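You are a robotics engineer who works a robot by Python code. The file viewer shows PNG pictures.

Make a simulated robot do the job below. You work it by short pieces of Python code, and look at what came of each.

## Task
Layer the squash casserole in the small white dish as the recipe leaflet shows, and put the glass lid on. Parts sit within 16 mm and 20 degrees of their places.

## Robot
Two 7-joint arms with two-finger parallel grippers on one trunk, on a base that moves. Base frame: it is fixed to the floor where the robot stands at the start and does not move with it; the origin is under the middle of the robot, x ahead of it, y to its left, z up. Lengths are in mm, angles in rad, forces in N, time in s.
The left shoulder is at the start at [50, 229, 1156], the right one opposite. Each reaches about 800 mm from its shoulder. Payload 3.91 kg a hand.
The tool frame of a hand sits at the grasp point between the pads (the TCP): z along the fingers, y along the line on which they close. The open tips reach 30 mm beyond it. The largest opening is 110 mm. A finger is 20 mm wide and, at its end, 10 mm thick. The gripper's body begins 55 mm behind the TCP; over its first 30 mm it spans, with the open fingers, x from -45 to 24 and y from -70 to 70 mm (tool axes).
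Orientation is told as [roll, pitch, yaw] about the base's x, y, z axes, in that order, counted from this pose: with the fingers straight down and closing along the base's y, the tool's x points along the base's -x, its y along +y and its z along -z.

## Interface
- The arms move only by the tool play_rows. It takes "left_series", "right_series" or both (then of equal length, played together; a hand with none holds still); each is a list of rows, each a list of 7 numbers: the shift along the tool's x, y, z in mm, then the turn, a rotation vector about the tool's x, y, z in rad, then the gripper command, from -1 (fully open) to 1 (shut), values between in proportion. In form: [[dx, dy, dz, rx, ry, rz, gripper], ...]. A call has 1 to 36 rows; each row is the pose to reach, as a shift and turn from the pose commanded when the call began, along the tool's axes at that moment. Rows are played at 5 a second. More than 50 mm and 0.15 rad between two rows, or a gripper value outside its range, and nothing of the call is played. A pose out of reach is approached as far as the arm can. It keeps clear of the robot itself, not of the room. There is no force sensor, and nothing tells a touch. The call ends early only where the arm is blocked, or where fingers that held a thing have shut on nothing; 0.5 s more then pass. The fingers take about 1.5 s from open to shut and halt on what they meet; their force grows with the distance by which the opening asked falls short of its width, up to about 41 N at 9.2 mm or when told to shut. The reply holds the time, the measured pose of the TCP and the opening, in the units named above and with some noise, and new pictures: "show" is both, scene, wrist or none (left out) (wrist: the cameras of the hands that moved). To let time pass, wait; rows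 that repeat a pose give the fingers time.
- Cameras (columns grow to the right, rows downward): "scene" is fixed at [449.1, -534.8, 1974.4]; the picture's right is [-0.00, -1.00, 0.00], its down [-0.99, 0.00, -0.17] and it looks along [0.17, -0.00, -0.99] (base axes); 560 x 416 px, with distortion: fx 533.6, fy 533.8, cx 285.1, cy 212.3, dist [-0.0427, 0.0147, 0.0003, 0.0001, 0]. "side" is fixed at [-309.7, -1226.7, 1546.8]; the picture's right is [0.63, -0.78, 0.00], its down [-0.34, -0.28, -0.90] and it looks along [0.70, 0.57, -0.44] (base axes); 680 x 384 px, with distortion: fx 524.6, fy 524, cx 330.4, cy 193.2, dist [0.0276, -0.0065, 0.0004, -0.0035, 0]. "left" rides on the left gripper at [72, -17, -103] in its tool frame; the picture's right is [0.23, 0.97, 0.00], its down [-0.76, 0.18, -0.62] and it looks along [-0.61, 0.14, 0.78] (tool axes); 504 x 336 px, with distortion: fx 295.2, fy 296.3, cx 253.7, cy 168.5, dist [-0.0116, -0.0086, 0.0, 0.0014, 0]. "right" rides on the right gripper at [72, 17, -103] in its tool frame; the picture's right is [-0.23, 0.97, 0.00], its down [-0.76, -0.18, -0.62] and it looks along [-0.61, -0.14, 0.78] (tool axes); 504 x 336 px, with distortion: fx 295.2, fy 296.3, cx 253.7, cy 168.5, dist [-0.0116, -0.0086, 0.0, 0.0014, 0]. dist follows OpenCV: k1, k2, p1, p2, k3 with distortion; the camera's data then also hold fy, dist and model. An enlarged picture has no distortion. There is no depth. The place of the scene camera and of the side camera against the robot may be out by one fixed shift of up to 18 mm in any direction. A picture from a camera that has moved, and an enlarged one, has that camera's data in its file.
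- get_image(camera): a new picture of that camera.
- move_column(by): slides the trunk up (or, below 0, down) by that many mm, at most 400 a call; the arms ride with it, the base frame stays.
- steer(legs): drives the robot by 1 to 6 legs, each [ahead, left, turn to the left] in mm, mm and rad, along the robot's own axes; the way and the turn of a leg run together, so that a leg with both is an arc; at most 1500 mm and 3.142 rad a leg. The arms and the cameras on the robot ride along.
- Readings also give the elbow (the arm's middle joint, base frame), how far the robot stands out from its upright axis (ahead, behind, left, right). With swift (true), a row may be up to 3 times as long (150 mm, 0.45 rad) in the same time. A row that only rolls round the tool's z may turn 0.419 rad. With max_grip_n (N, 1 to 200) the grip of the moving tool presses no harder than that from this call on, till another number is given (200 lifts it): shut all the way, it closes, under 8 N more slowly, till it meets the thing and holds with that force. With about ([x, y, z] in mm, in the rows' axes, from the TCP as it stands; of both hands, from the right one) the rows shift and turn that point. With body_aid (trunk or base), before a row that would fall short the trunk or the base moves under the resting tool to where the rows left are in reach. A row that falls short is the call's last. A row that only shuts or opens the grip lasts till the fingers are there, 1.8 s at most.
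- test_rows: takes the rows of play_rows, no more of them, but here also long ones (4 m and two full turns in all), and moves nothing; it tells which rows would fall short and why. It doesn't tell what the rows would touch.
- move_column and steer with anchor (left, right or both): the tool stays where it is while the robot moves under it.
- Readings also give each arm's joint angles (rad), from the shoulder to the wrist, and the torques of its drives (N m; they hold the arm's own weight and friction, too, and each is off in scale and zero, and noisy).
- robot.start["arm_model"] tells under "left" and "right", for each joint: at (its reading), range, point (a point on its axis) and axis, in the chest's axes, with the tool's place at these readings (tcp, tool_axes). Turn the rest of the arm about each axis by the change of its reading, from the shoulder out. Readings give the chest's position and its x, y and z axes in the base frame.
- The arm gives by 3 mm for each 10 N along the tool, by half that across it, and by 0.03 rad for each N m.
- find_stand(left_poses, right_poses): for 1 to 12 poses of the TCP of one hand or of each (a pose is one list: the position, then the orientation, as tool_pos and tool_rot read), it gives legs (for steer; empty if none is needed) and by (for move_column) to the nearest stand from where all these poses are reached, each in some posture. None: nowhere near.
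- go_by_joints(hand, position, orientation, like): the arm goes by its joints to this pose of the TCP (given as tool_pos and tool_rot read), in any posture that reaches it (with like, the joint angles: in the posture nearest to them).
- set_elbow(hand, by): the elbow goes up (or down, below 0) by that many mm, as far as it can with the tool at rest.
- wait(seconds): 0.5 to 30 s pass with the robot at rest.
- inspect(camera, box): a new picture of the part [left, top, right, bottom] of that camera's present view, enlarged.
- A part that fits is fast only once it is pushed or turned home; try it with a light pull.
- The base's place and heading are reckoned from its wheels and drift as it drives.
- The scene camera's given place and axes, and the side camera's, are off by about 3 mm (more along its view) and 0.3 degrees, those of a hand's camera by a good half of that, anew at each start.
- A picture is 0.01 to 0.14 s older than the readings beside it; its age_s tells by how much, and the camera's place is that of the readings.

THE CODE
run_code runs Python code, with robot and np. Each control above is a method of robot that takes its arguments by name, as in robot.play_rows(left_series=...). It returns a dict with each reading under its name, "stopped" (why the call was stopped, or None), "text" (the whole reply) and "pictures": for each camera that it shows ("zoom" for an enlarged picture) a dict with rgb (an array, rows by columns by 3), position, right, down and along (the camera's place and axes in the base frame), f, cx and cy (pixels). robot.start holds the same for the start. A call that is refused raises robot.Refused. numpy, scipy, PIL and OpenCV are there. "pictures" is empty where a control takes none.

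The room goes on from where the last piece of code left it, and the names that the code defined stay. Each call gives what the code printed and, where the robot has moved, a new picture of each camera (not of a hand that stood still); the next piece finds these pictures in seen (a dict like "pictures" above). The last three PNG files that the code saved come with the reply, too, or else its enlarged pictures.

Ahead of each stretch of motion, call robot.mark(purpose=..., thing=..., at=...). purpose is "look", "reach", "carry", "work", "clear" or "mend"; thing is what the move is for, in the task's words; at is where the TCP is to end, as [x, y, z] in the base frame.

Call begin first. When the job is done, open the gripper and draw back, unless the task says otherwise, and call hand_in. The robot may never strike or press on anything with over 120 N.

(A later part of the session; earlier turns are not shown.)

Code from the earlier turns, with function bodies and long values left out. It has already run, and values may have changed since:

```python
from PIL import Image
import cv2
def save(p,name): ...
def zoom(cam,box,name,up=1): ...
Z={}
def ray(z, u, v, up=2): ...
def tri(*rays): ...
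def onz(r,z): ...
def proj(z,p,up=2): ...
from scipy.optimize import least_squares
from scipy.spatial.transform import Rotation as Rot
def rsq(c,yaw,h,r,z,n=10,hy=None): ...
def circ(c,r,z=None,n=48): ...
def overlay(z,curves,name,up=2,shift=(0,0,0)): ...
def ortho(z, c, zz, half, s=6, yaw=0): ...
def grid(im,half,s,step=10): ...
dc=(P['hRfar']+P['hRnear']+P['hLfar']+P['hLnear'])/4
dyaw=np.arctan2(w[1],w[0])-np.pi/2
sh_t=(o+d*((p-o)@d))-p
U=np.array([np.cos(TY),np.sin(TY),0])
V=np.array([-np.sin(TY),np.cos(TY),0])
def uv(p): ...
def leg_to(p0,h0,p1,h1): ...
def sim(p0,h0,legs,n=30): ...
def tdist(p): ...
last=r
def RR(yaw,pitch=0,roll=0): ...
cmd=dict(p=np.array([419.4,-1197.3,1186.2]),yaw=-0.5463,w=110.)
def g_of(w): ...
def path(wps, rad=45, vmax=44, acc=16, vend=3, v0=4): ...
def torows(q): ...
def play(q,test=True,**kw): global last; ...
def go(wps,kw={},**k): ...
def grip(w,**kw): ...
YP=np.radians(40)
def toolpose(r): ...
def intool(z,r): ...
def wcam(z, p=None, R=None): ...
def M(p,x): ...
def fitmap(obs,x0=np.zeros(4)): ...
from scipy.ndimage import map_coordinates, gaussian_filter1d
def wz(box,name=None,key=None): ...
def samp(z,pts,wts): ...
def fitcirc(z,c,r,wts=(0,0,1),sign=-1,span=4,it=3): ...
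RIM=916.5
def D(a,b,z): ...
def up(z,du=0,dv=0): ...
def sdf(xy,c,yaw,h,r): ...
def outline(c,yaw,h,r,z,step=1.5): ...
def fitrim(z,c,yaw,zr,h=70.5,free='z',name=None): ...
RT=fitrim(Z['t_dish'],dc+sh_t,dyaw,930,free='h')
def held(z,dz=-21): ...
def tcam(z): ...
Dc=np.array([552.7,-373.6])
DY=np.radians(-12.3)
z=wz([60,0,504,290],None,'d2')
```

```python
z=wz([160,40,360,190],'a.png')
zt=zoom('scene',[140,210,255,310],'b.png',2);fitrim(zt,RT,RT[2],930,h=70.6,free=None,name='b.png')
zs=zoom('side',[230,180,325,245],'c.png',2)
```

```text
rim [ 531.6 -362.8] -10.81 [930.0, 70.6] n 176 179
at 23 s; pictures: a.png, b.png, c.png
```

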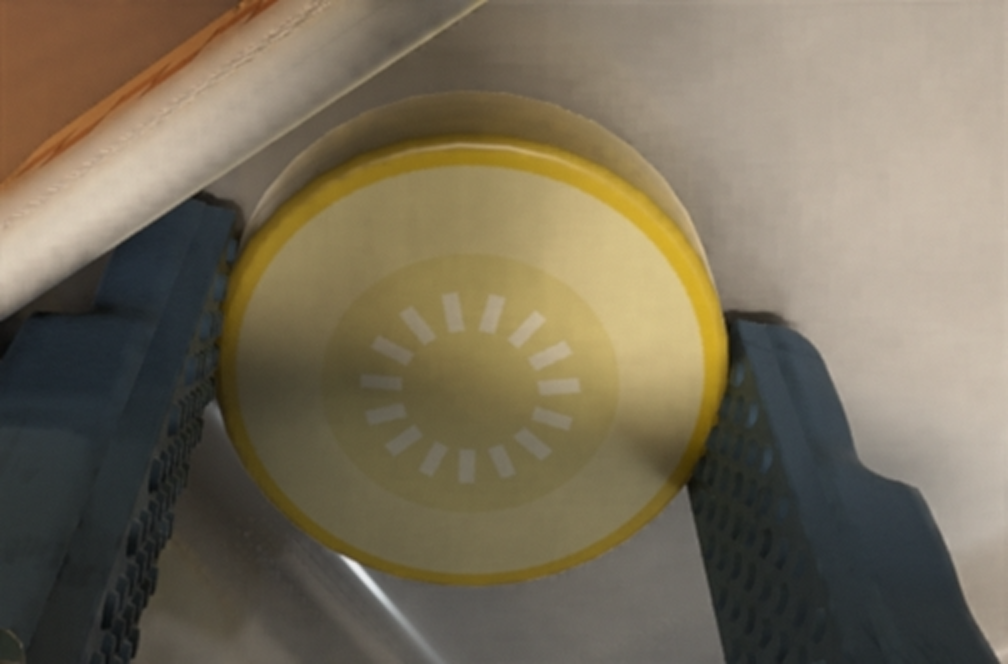

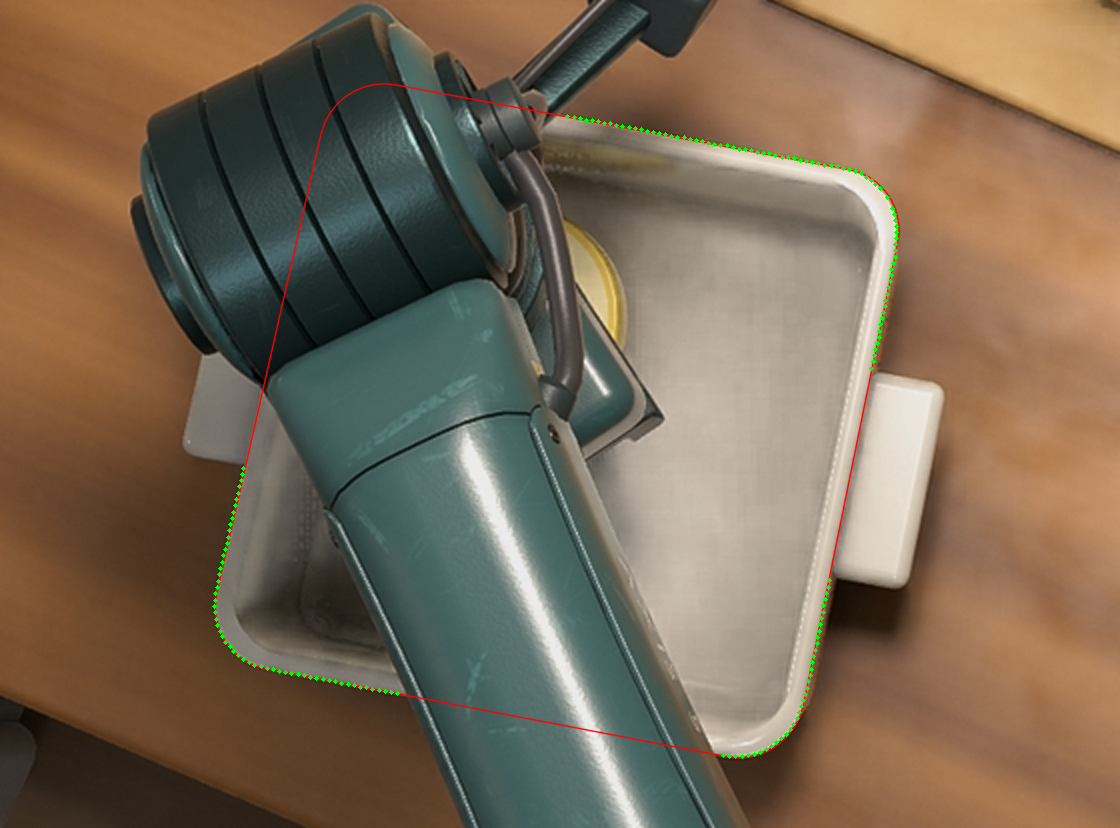

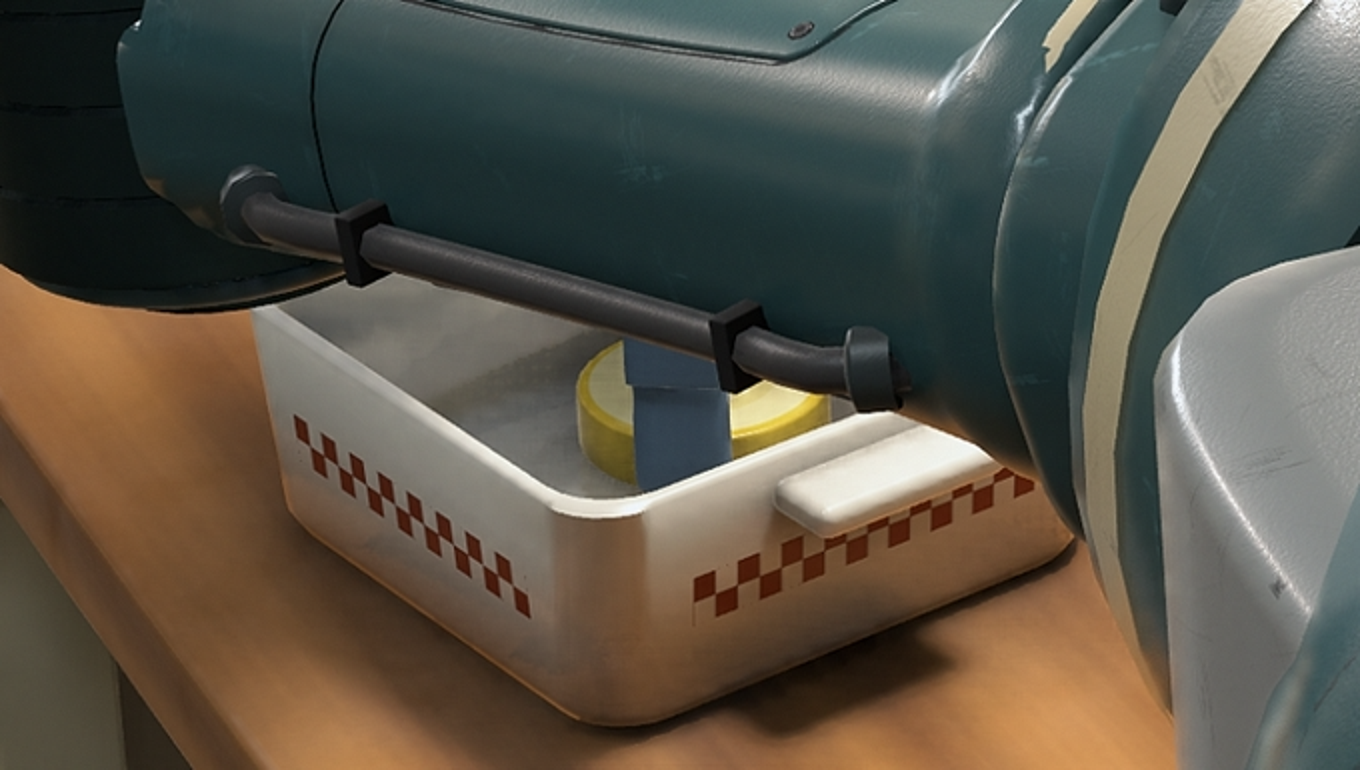

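```python
robot.mark(purpose='clear',thing='squash round',at=D(23,23,985).tolist())
play([np.r_[D(23.3,23.3,900.5),cmd['yaw'],61]],test=False)
z=wz([160,40,360,190],'a.png');held(z)
```

```text
t=24.2 n=1 cmd=[ 580.4 -355.8  900.5] err=[ 1.6 -0.6 -0.8] rot=[-0.001, 0.001, 2.145] (yaw 2.142) w=61.0 elbow uv=[ 483.4 -337.9] z=1107.4 q=[1.843, 2.173, -1.785, 1.182, -1.717, 1.522, -1.424] chest=[147.5, -975.4, 1154.8]
held (tool axes) [-0.  -2.2 21. ] 25.43 120
at 24 s; pictures: scene, left, side, a.png
```

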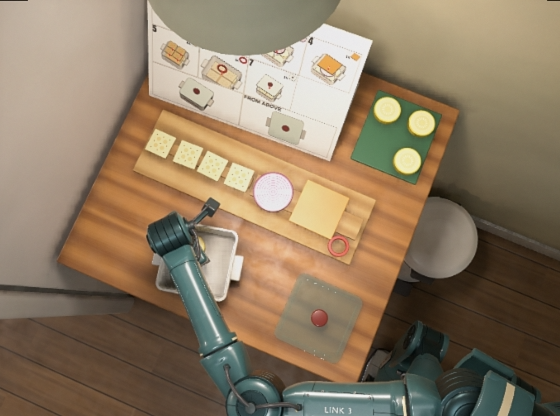

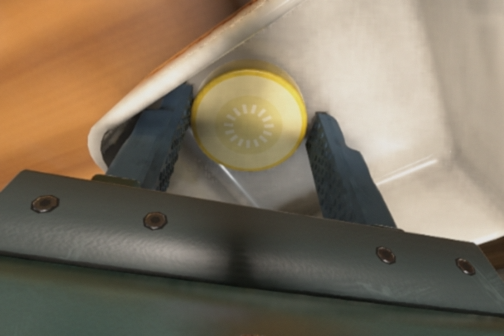

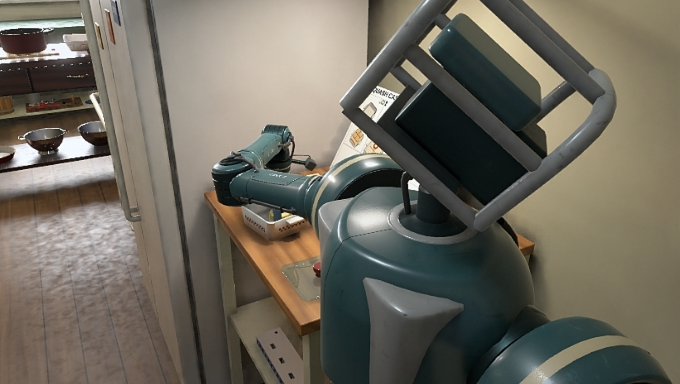

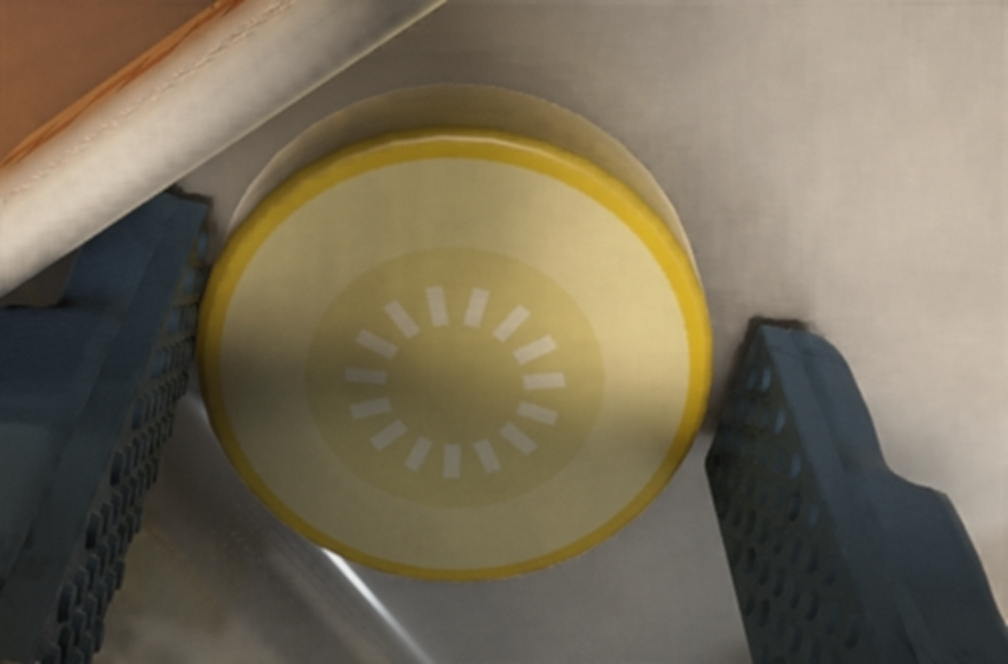

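```python
def sqpos(xy): return np.r_[np.array([789.5,-742.2])+Rot.from_euler('z',np.radians(-1.3)).as_matrix()[:2,:2]@(np.array(xy)-[775,-723.]),881.5]
SA,SB,SD=sqpos([854.4,-753.9]),sqpos([824.6,-825.8]),sqpos([741.8,-791.8])
def at(p,z,du=0,dv=0): return np.r_[np.array(p)[:2],z]+du*U+dv*V
YP=np.radians(45)
robot.mark(purpose='reach',thing='squash round',at=at(SA,902.5).tolist())
go([(up(988),cmd['yaw'],61),(at(SA,985,-170,-12),YP+0.15,70),(at(SA,965,0,-2),YP,70),(at(SA,925),YP,70)],rad=[35,80,30])
z=wz([130,30,380,210],'a.png');c,_,_=o=fitcirc(wcam(z),SA,25.5);print(SA,o)
def dishlook(zz,name='b.png'):
    global RT
    zt=zoom('scene',[140,210,255,310],'zt.jpg',2);RT=fitrim(zt,RT,RT[2],930,h=70.6,free=None)
    Image.fromarray(grid(ortho(zt,RT,zz,80,6,RT[2]),80,6)).save(name);return zt
def Dt(a,b,z): return np.array([RT[0]+a*np.cos(RT[2])-b*np.sin(RT[2]),RT[1]+a*np.sin(RT[2])+b*np.cos(RT[2]),z])
def toDt(p): return Rot.from_euler('z',-RT[2]).as_matrix()[:2,:2]@(np.array(p[:2])-RT[:2])
def toD(p): return Rot.from_euler('z',-DY).as_matrix()[:2,:2]@(np.array(p[:2])-Dc)
zt=dishlook(893);o=fitcirc(zt,Dt(24,24,893),25.5);print(toDt(o[0]),o[1:])
```

```text
t=28.9 n=21 cmd=[ 868.2 -774.9  925. ] err=[ 1.9 -1.9  0.3] rot=[-0.001, 0.0, 0.782] (yaw 0.785) w=70.3 elbow uv=[ 806.1 -389.5] z=1152.6 q=[1.574, 1.056, -1.738, 0.937, -1.471, 1.436, -1.936] chest=[147.5, -975.3, 1154.5]
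[ 868.2 -774.9  881.5] (array([ 868.6, -774.4,  881.5]), np.float64(25.56), 114)
rim [ 532.2 -362.5] -10.87 [930.0, 70.6] n 293 294
[23.7 24.9] (np.float64(25.57), 120)
at 29 s; pictures: scene, left, side, a.png, b.png
```

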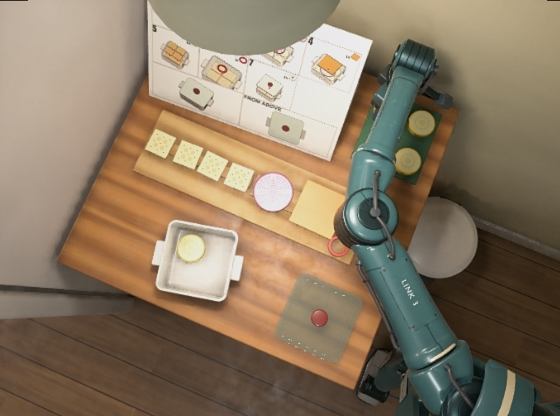

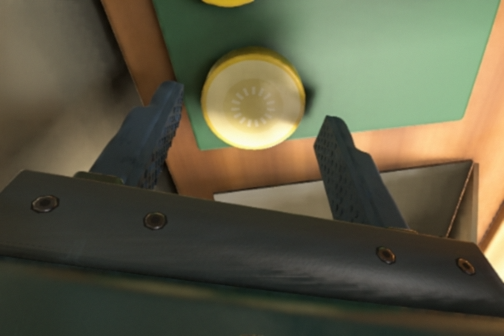

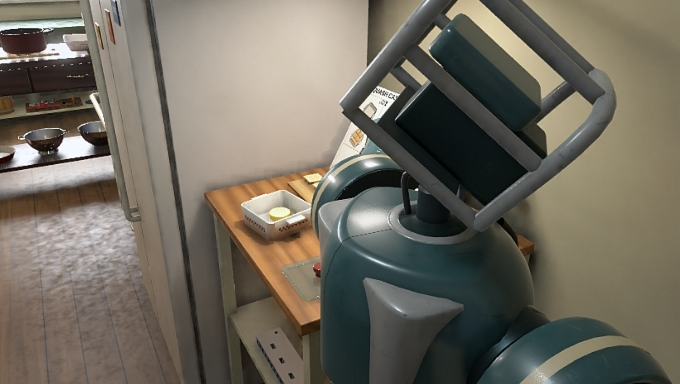

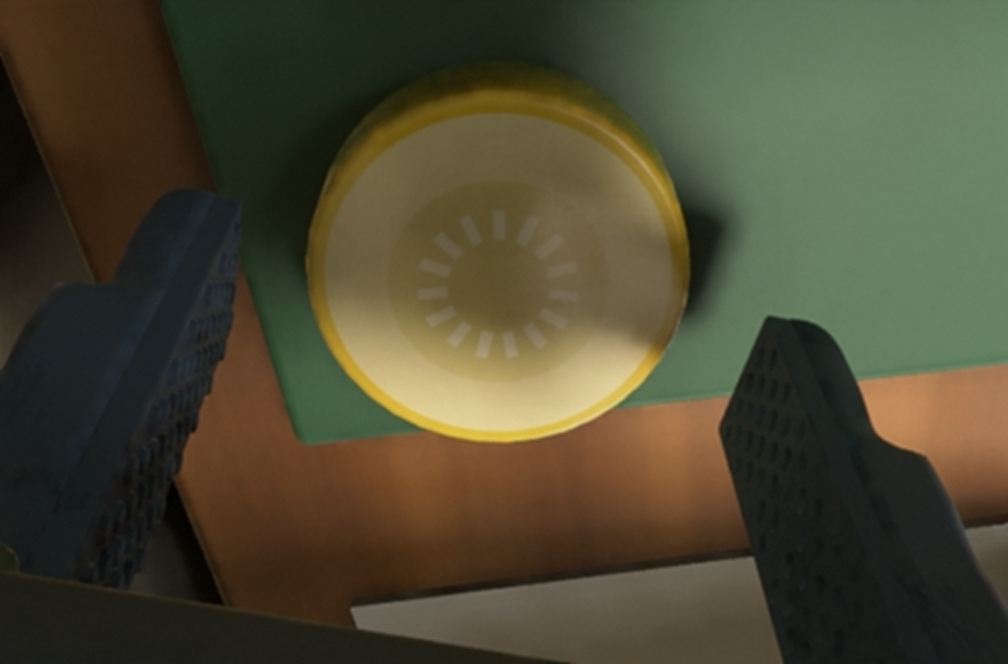

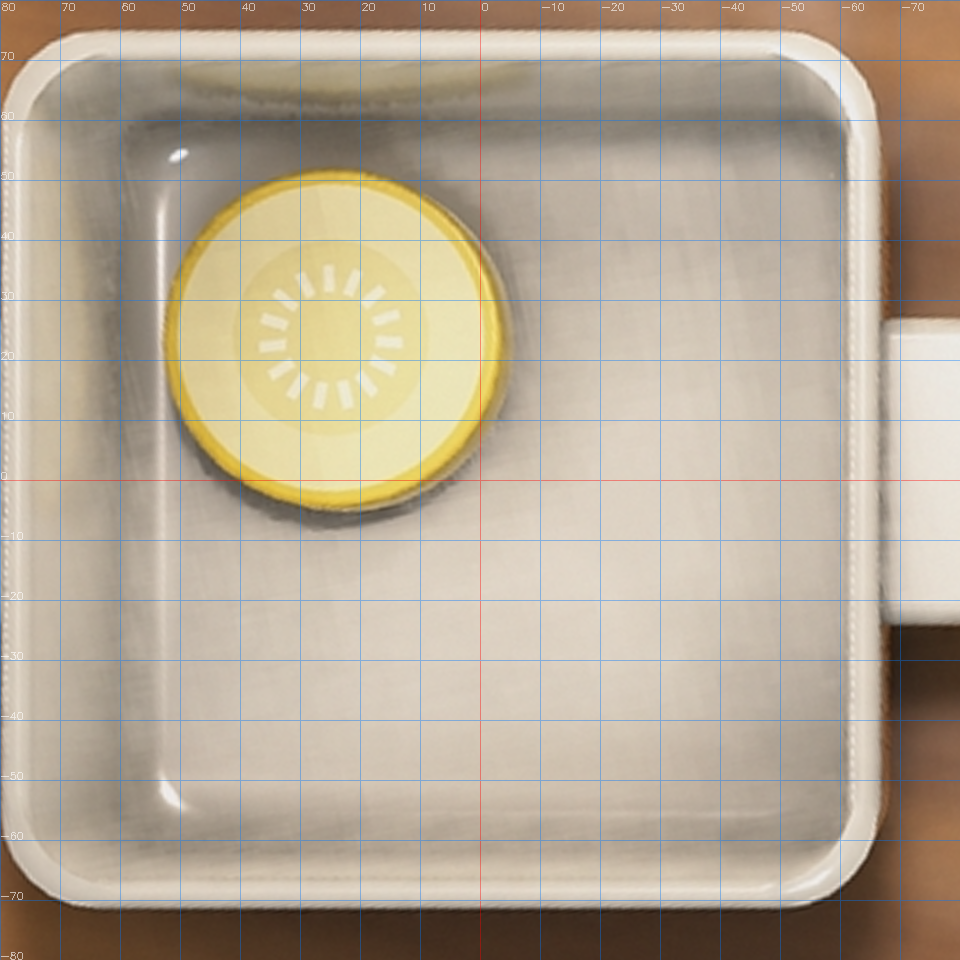

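```python
go([(at(c,902.5),YP,67)])
grip(50)
assert 53<last['left_grip_width']<57
Dc=Dc+[0.6,0.3];YA=DY+0.75*np.pi
robot.mark(purpose='carry',thing='squash round',at=D(-24,-24,900.5).tolist())
go([(up(965,0,-2),YP,50),(up(988,-170,-12),YP+0.15,50),(D(-24.3,-24.3,988),YA,50),(D(-24.3,-24.3,958),YA,50)],rad=[30,80,25])
z=wz([0,0,420,280],None,'d3');x=fitrim(wcam(z),Dc,DY,RIM,h=70.6,free=None,name='a.png');held(z)
o=fitcirc(wcam(z),D(23.7,24.9,879.3),25.5);print(toD(o[0]),o[1:])
```

```text
t=29.9 n=3 cmd=[ 868.6 -774.4  902.5] err=[ 0.7 -0.5 -0.4] rot=[-0.002, 0.0, 0.782] (yaw 0.785) w=66.9 elbow uv=[ 810.2 -388.7] z=1144.0 q=[1.524, 1.045, -1.738, 0.92, -1.463, 1.389, -1.944] chest=[147.5, -975.4, 1154.5]
t=31.1 n=1 cmd=[ 868.6 -774.4  902.5] err=[ 0.9 -0.3 -0.5] rot=[-0.002, 0.0, 0.782] (yaw 0.785) w=54.8 elbow uv=[ 810.2 -388.7] z=1144.0 q=[1.524, 1.045, -1.738, 0.918, -1.463, 1.389, -1.944] chest=[147.5, -975.3, 1154.5]
t=35.5 n=20 cmd=[ 524.4 -391.9  958. ] err=[-0.2  0.1 -1.1] rot=[0.0, 0.004, 2.14] (yaw 2.142) w=54.8 elbow uv=[ 426.2 -365.8] z=1124.7 q=[1.721, 2.391, -1.583, 1.536, -1.681, 1.656, -1.316] chest=[147.2, -975.8, 1156.2]
rim [ 553.8 -373. ] -11.54 [916.5, 70.6] n 108 108
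held (tool axes) [ 0.1 -0.4 21. ] 25.55 120
[23.9 25.5] (np.float64(25.73), 117)
at 36 s; pictures: scene, left, side, a.png
```

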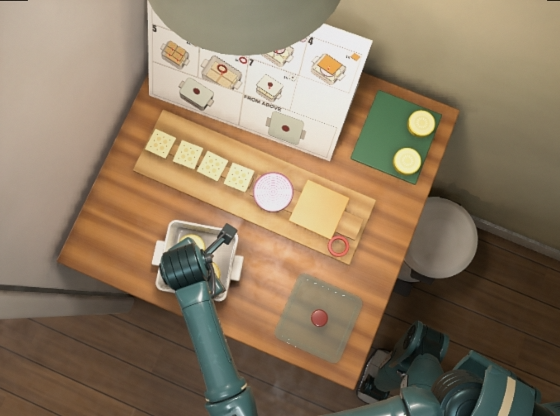

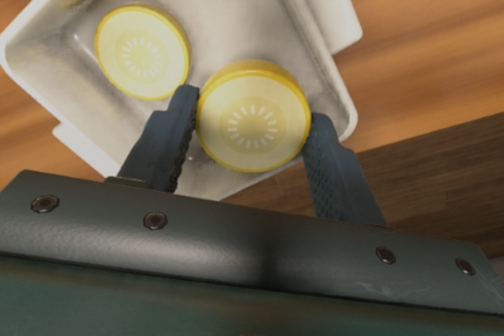

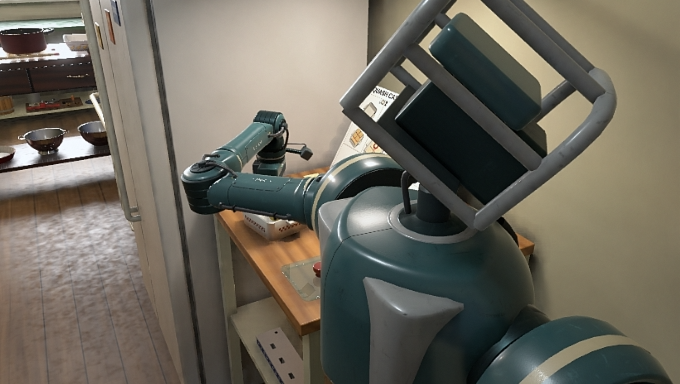

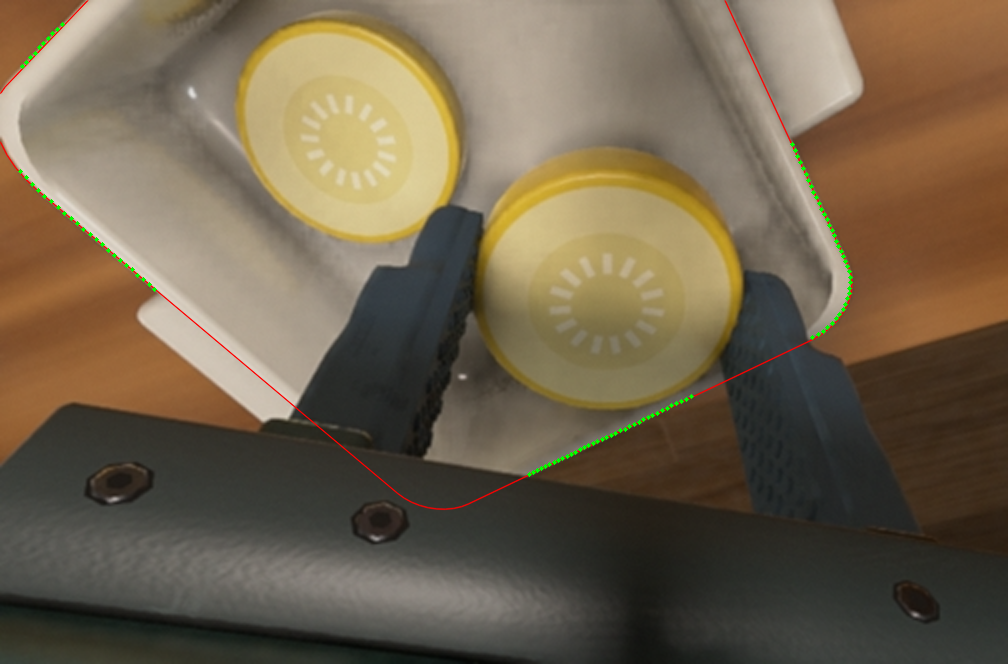

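```python
Dc=np.array([553.7,-373.2]);DY=np.radians(-11.9);YA=DY+0.75*np.pi
go([(D(-24.2,-24.2,914),YA,50)],vmax=16,acc=8)
z=wz([0,0,420,280],'a.png');hd=held(z)
o=fitcirc(wcam(z),D(23.7,24.9,880),25.5);print(toD(o[0]),o[1:],RR(cmd['yaw']).T@(o[0]-cmd['p']))
zt=dishlook(893)
```

```text
t=36.8 n=5 cmd=[ 525.  -391.9  914. ] err=[ 2.1 -0.3  1.1] rot=[0.001, 0.004, 2.146] (yaw 2.149) w=54.8 elbow uv=[ 426.6 -370.8] z=1111.7 q=[1.778, 2.398, -1.709, 1.52, -1.719, 1.566, -1.314] chest=[147.2, -975.8, 1156.1]
held (tool axes) [ 0.1 -0.4 21. ] 25.55 120
[24.3 23.6] (np.float64(25.39), 102) [  0.5 -68.1  34. ]
rim [ 532.2 -362.5] -10.87 [930.0, 70.6] n 212 213
at 37 s; pictures: scene, left, side, a.png, b.png
```

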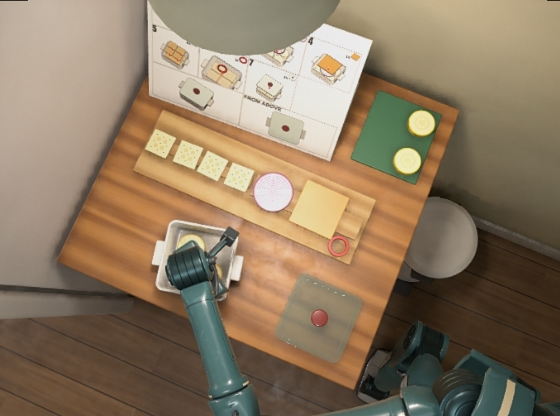

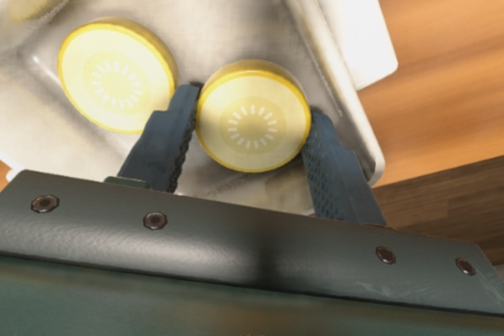

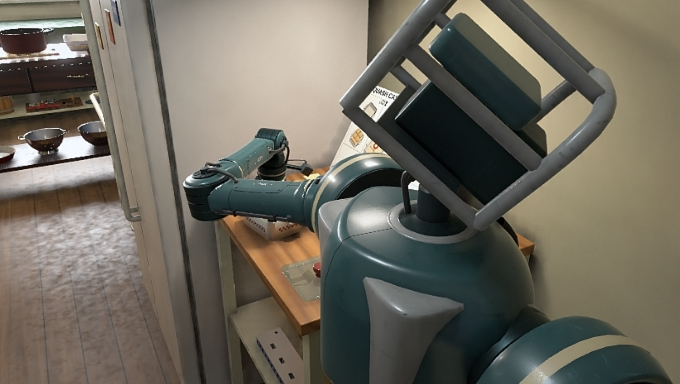

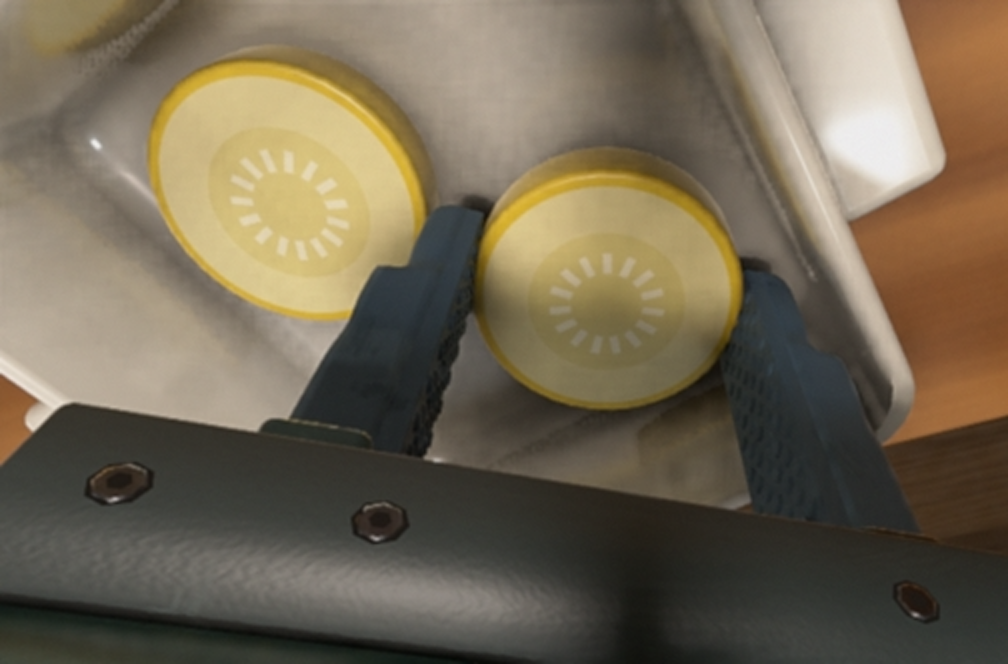

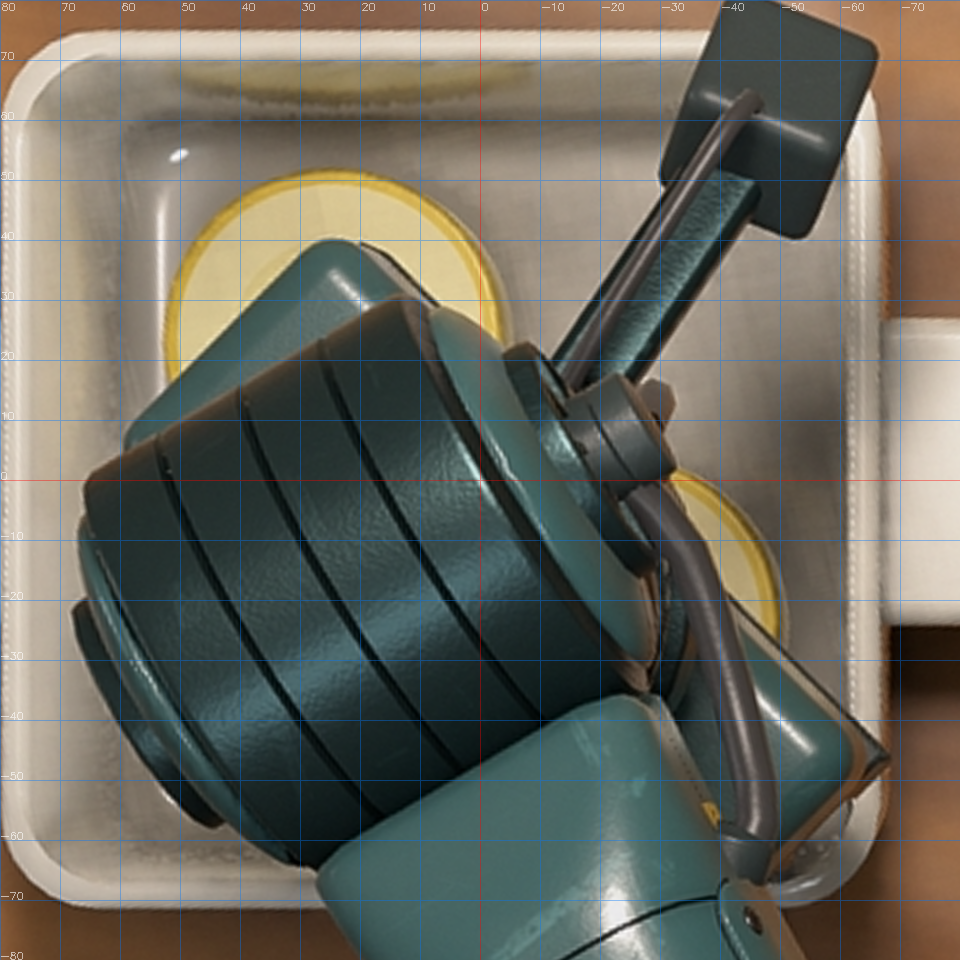

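```python
def Sd(s,z): return D(s/2**.5,s/2**.5,z)
go([(Sd(-34.8,910),YA,50),(Sd(-34.6,902),YA,50),(Sd(-27.3,900.7),YA,50)],rad=[1,3],vmax=6,acc=6)
robot.mark(purpose='work',thing='squash round',at=Sd(-41.5,907).tolist())
play([np.r_[cmd['p'],YA,w] for w in(60,66,71.5)],test=False)
z=wz([0,0,420,280],'a.png');hd=held(z)
o=fitcirc(wcam(z),D(33,33,879.5),25.5);print(toD(o[0]),o[1:],RR(cmd['yaw']).T@(o[0]-cmd['p']))
zt=dishlook(893)
```

```text
t=38.0 n=4 cmd=[ 530.8 -388.1  900.7] err=[0.4 0.1 0. ] rot=[0.001, 0.006, 2.146] (yaw 2.149) w=54.8 elbow uv=[ 431.1 -366. ] z=1105.4 q=[1.794, 2.374, -1.754, 1.478, -1.723, 1.527, -1.326] chest=[147.2, -975.9, 1156.1]
t=39.4 n=3 cmd=[ 530.8 -388.1  900.7] err=[0.5 0.1 0. ] rot=[-0.001, 0.004, 2.146] (yaw 2.149) w=71.8 elbow uv=[ 431.1 -366. ] z=1105.4 q=[1.794, 2.374, -1.754, 1.48, -1.724, 1.527, -1.326] chest=[147.2, -975.8, 1156.1]
held (tool axes) [ 0.2 -0.4 21. ] 25.55 120
[33.5 33.4] (np.float64(25.6), 91) [  0.1 -74.6  21.2]
rim [ 532.2 -362.5] -10.84 [930.0, 70.6] n 226 228
at 39 s; pictures: scene, left, side, a.png, b.png
```

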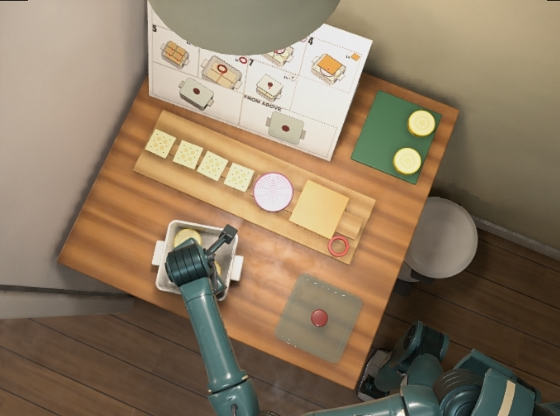

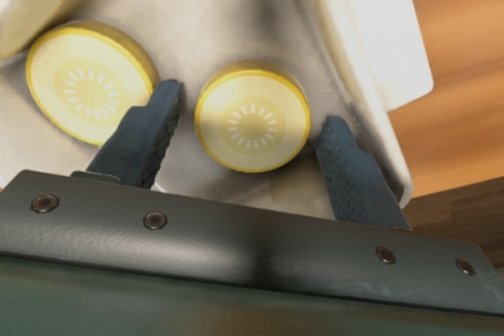

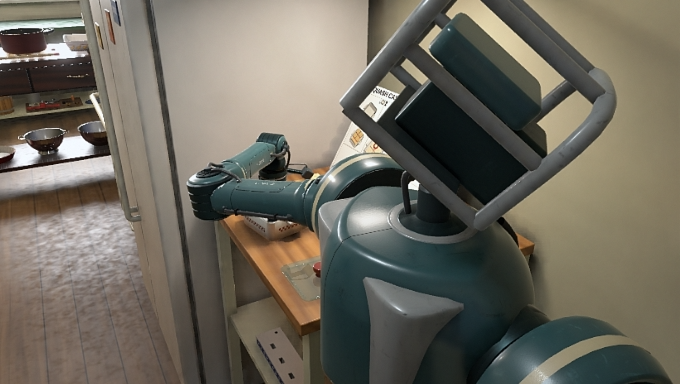

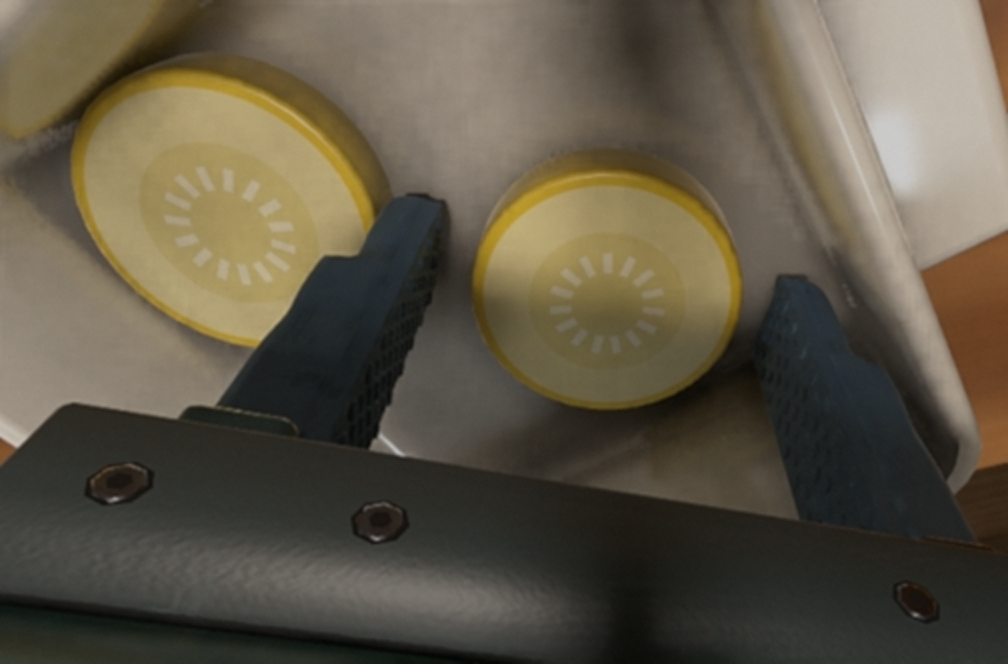

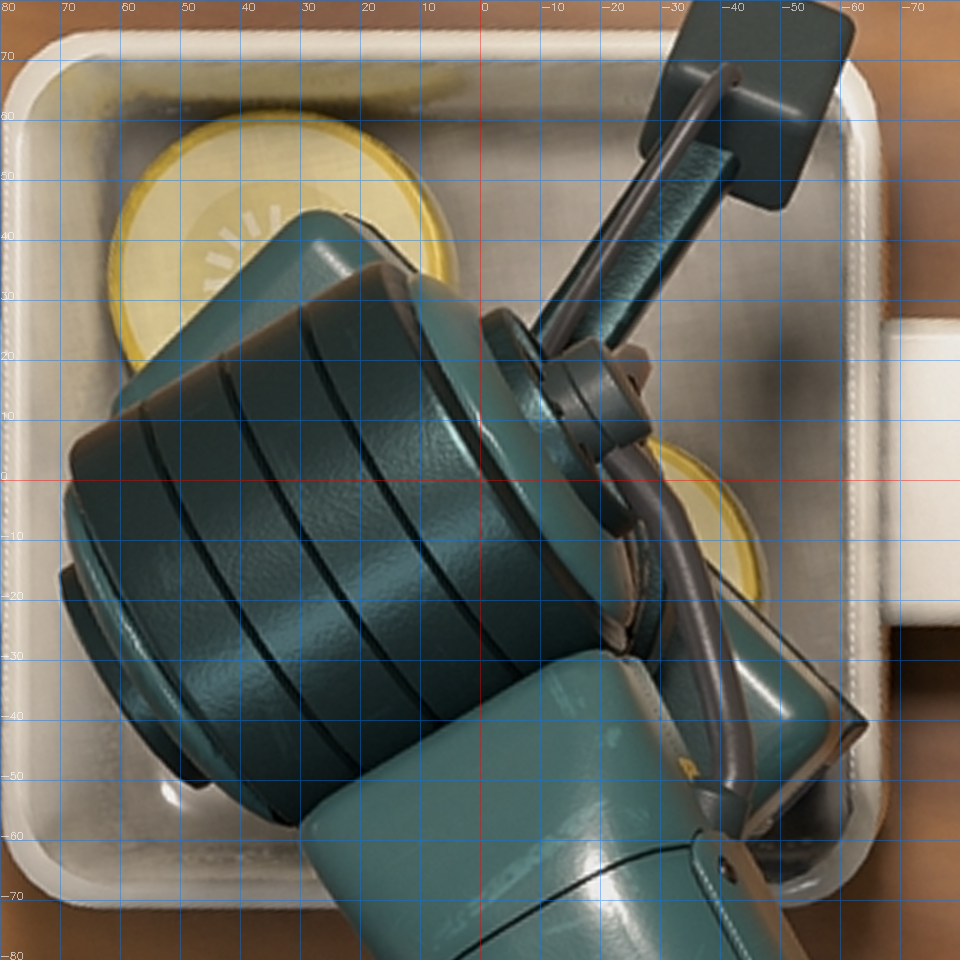

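```python
cmd['tilt']=0.
def RT_(yaw,tilt): return RR(yaw)@Rot.from_rotvec([tilt,0,0]).as_matrix()
def torows(q):
    Rc=RT_(cmd['yaw'],cmd['tilt']);out=[]
    for x in np.array(q):
        R=RT_(x[3],x[5] if len(x)>5 else 0.)
        out.append([*map(float,Rc.T@(x[:3]-cmd['p'])),*map(float,Rot.from_matrix(Rc.T@R).as_rotvec()),g_of(x[4])])
    return out
_play=play
def play(q,test=True,**kw):
    q=np.array(q);before=last
    try: return _play(q,test,**kw)
    finally:
        if last is not before: cmd['tilt']=float(q[-1,5]) if q.shape[1]>5 else 0.
def tiprow(tip,yaw,w,tilt): return np.r_[np.array(tip)-RT_(yaw,tilt)@[0,0,30.],yaw,w,tilt]
tl=np.radians(-12)
q=[tiprow(Sd(-27.3-0.7*f,870.7+7.6*f),YA,71.5,tl*f) for f in(0.2,0.55,0.85,1)]
play(q)
play([tiprow(Sd(-28,878.3),YA,w,tl) for w in(62,53)]+[tiprow(Sd(s,878.3),YA,46,tl) for s in(-29,-32,-36,-39.5,-41.5)])
zt=dishlook(893);z=wz([0,0,420,280],'a.png');z['pose']=(cmd['p'].copy(),RT_(YA,tl))
o=fitcirc(wcam(z),D(-33,-33,879.5),25.5);print(toD(o[0]),o[1:])
```

```text
t=40.7 n=4 cmd=[ 535.5 -385.1  907.6] err=[ 0.6 -1.9  0.9] rot=[0.212, 0.002, 2.148] (yaw 2.149) w=71.8 elbow uv=[ 471.9 -338.2] z=1121.4 q=[1.752, 2.215, -1.772, 1.26, -1.618, 1.693, -1.386] chest=[147.2, -975.9, 1156.1]
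t=42.8 n=7 cmd=[ 524.2 -392.5  907.6] err=[ 0.3 -1.7  0.2] rot=[0.212, 0.002, 2.148] (yaw 2.149) w=46.9 elbow uv=[ 458.8 -346.6] z=1115.8 q=[1.772, 2.264, -1.765, 1.328, -1.641, 1.709, -1.363] chest=[147.2, -975.8, 1156.7]
rim [ 532.2 -362.5] -10.89 [930.0, 70.6] n 207 210
[-32.9 -32.1] (np.float64(25.52), 85)
at 43 s; pictures: scene, left, side, b.png, a.png
```

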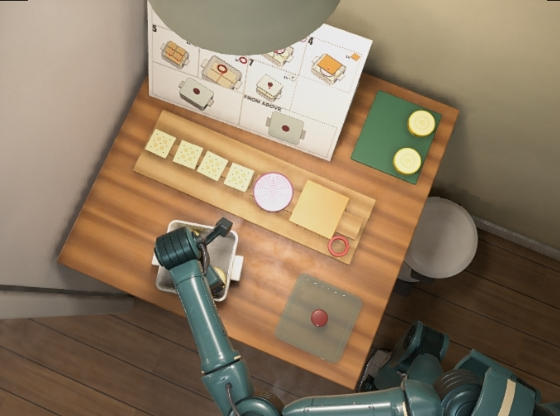

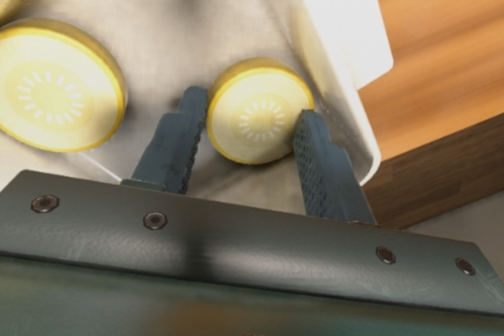

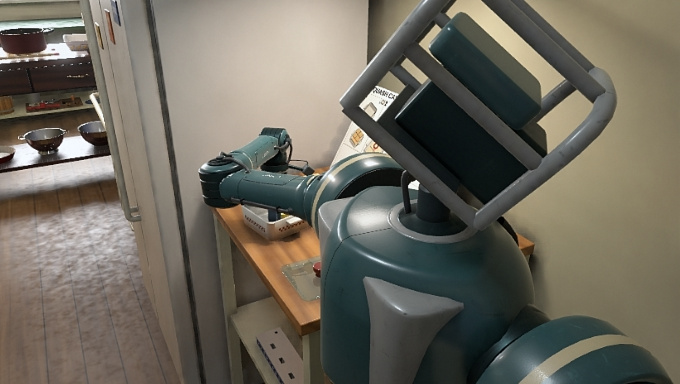

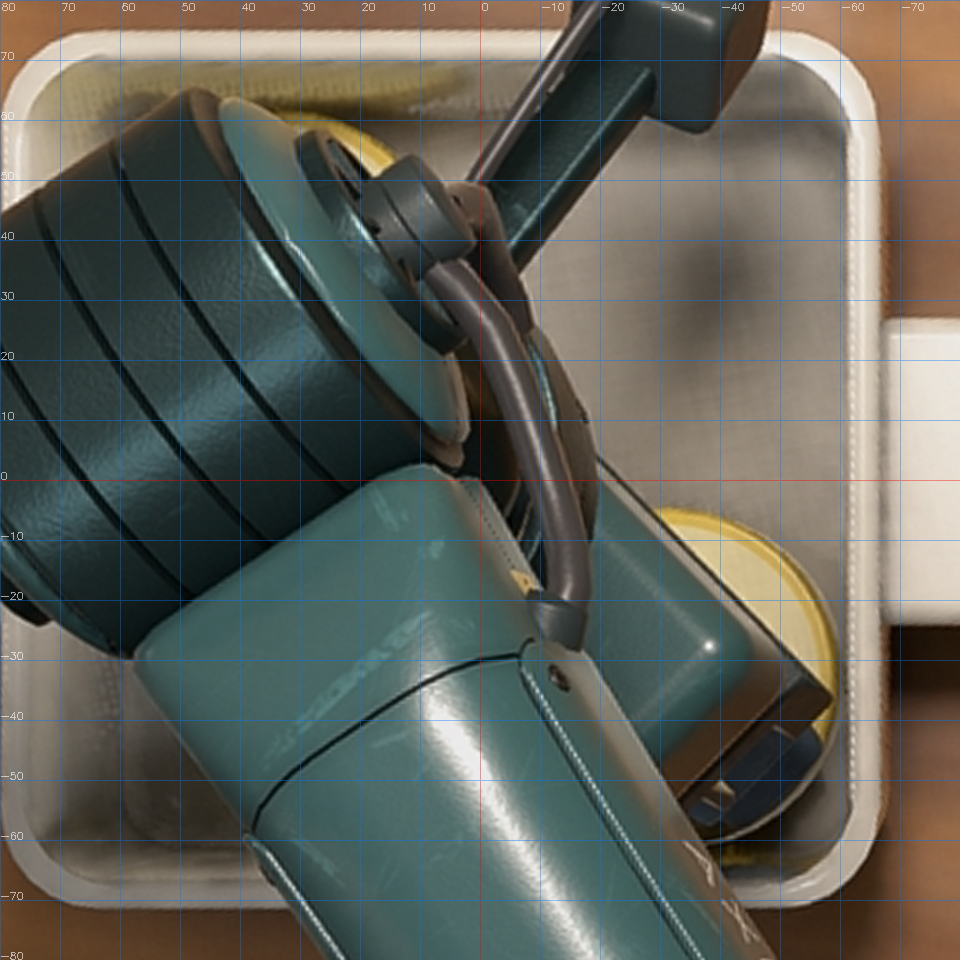

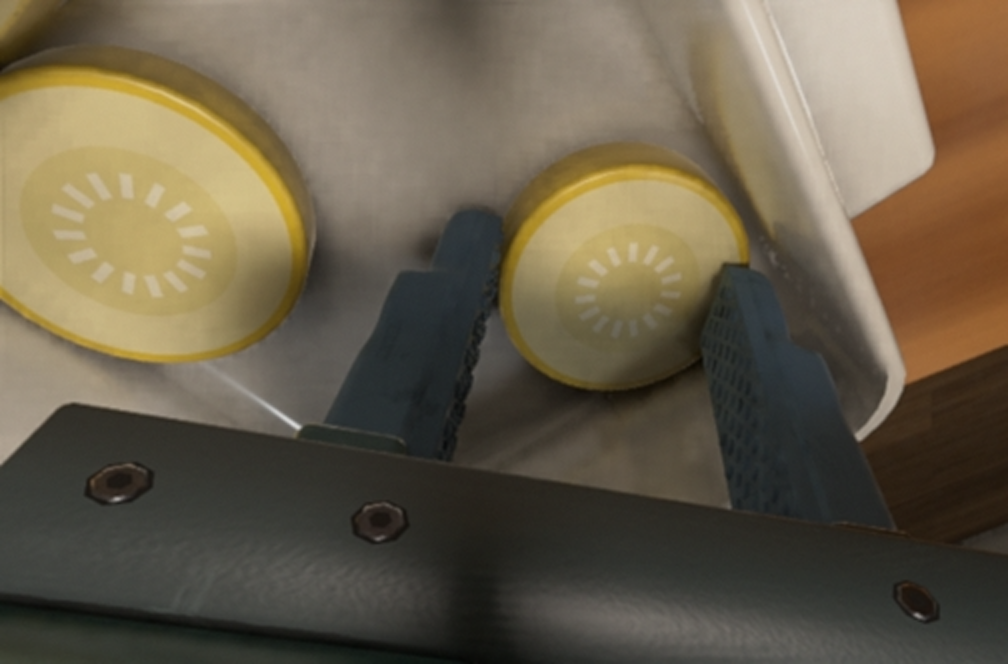

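```python
play([tiprow(Sd(-42.8,878.3)+np.r_[D(0,-0.8,0)[:2]-Dc,0],YA,42.5,tl)])
zt=dishlook(893);o=fitcirc(zt,Dt(-34,-33.5,893),25.5,span=2);print(toDt(o[0]),o[1:])
z=wz([0,0,420,280]);z['pose']=(cmd['p'].copy(),RT_(YA,tl))
o=fitcirc(wcam(z),D(-33,-33,879.5),25.5);print(toD(o[0]),o[1:])
assert toD(o[0]).max()<-32.8
YP=DY+1.25*np.pi-0.45
robot.mark(purpose='reach',thing='squash round',at=at(SD,902.5).tolist())
q=path([(Sd(-20,992),YA,43),(at(SD,985,-40,0),YP,70),(at(SD,925),YP,70)],rad=[30,50])
q=np.c_[q,tl*np.clip((9-np.arange(len(q)))/7,0,1)]
play(q)
z=wz([130,30,380,210],'a.png');c,_,_=o=fitcirc(wcam(z),SD,25.5);print(SD,o)
zt=dishlook(893)
for a in(33.5,-33.5):
    o=fitcirc(zt,Dt(a,a,893),25.5,span=2.5);print(toDt(o[0]),o[1:])
```

```text
t=43.5 n=1 cmd=[ 522.9 -393.9  907.6] err=[ 2.9 -1.4 -0.4] rot=[0.207, 0.003, 2.147] (yaw 2.149) w=43.3 elbow uv=[ 456.5 -347.2] z=1115.9 q=[1.77, 2.269, -1.763, 1.342, -1.641, 1.705, -1.358] chest=[147.4, -975.8, 1156.7]
rim [ 532.1 -362.5] -10.89 [930.0, 70.6] n 209 213
[-33.4 -34.3] (np.float64(24.59), 49)
[-35.9 -34.3] (np.float64(25.53), 83)
t=47.9 n=19 cmd=[ 754.7 -810.2  925. ] err=[ 0.4 -0.8 -0.1] rot=[-0.002, 0.004, -3.016] (yaw 3.269) w=69.7 elbow uv=[ 730.  -341.4] z=1136.0 q=[1.342, 1.326, -1.426, 1.63, -1.634, 1.496, 0.972] chest=[147.6, -974.8, 1156.0]
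[ 754.7 -810.2  881.5] (array([ 752.6, -808.6,  881.5]), np.float64(26.01), 36)
rim [ 532.1 -362.5] -10.87 [930.0, 70.6] n 294 294
[33.7 34.1] (np.float64(25.57), 120)
[-33.8 -33.3] (np.float64(25.58), 120)
at 48 s; pictures: scene, left, side, a.png, b.png
```

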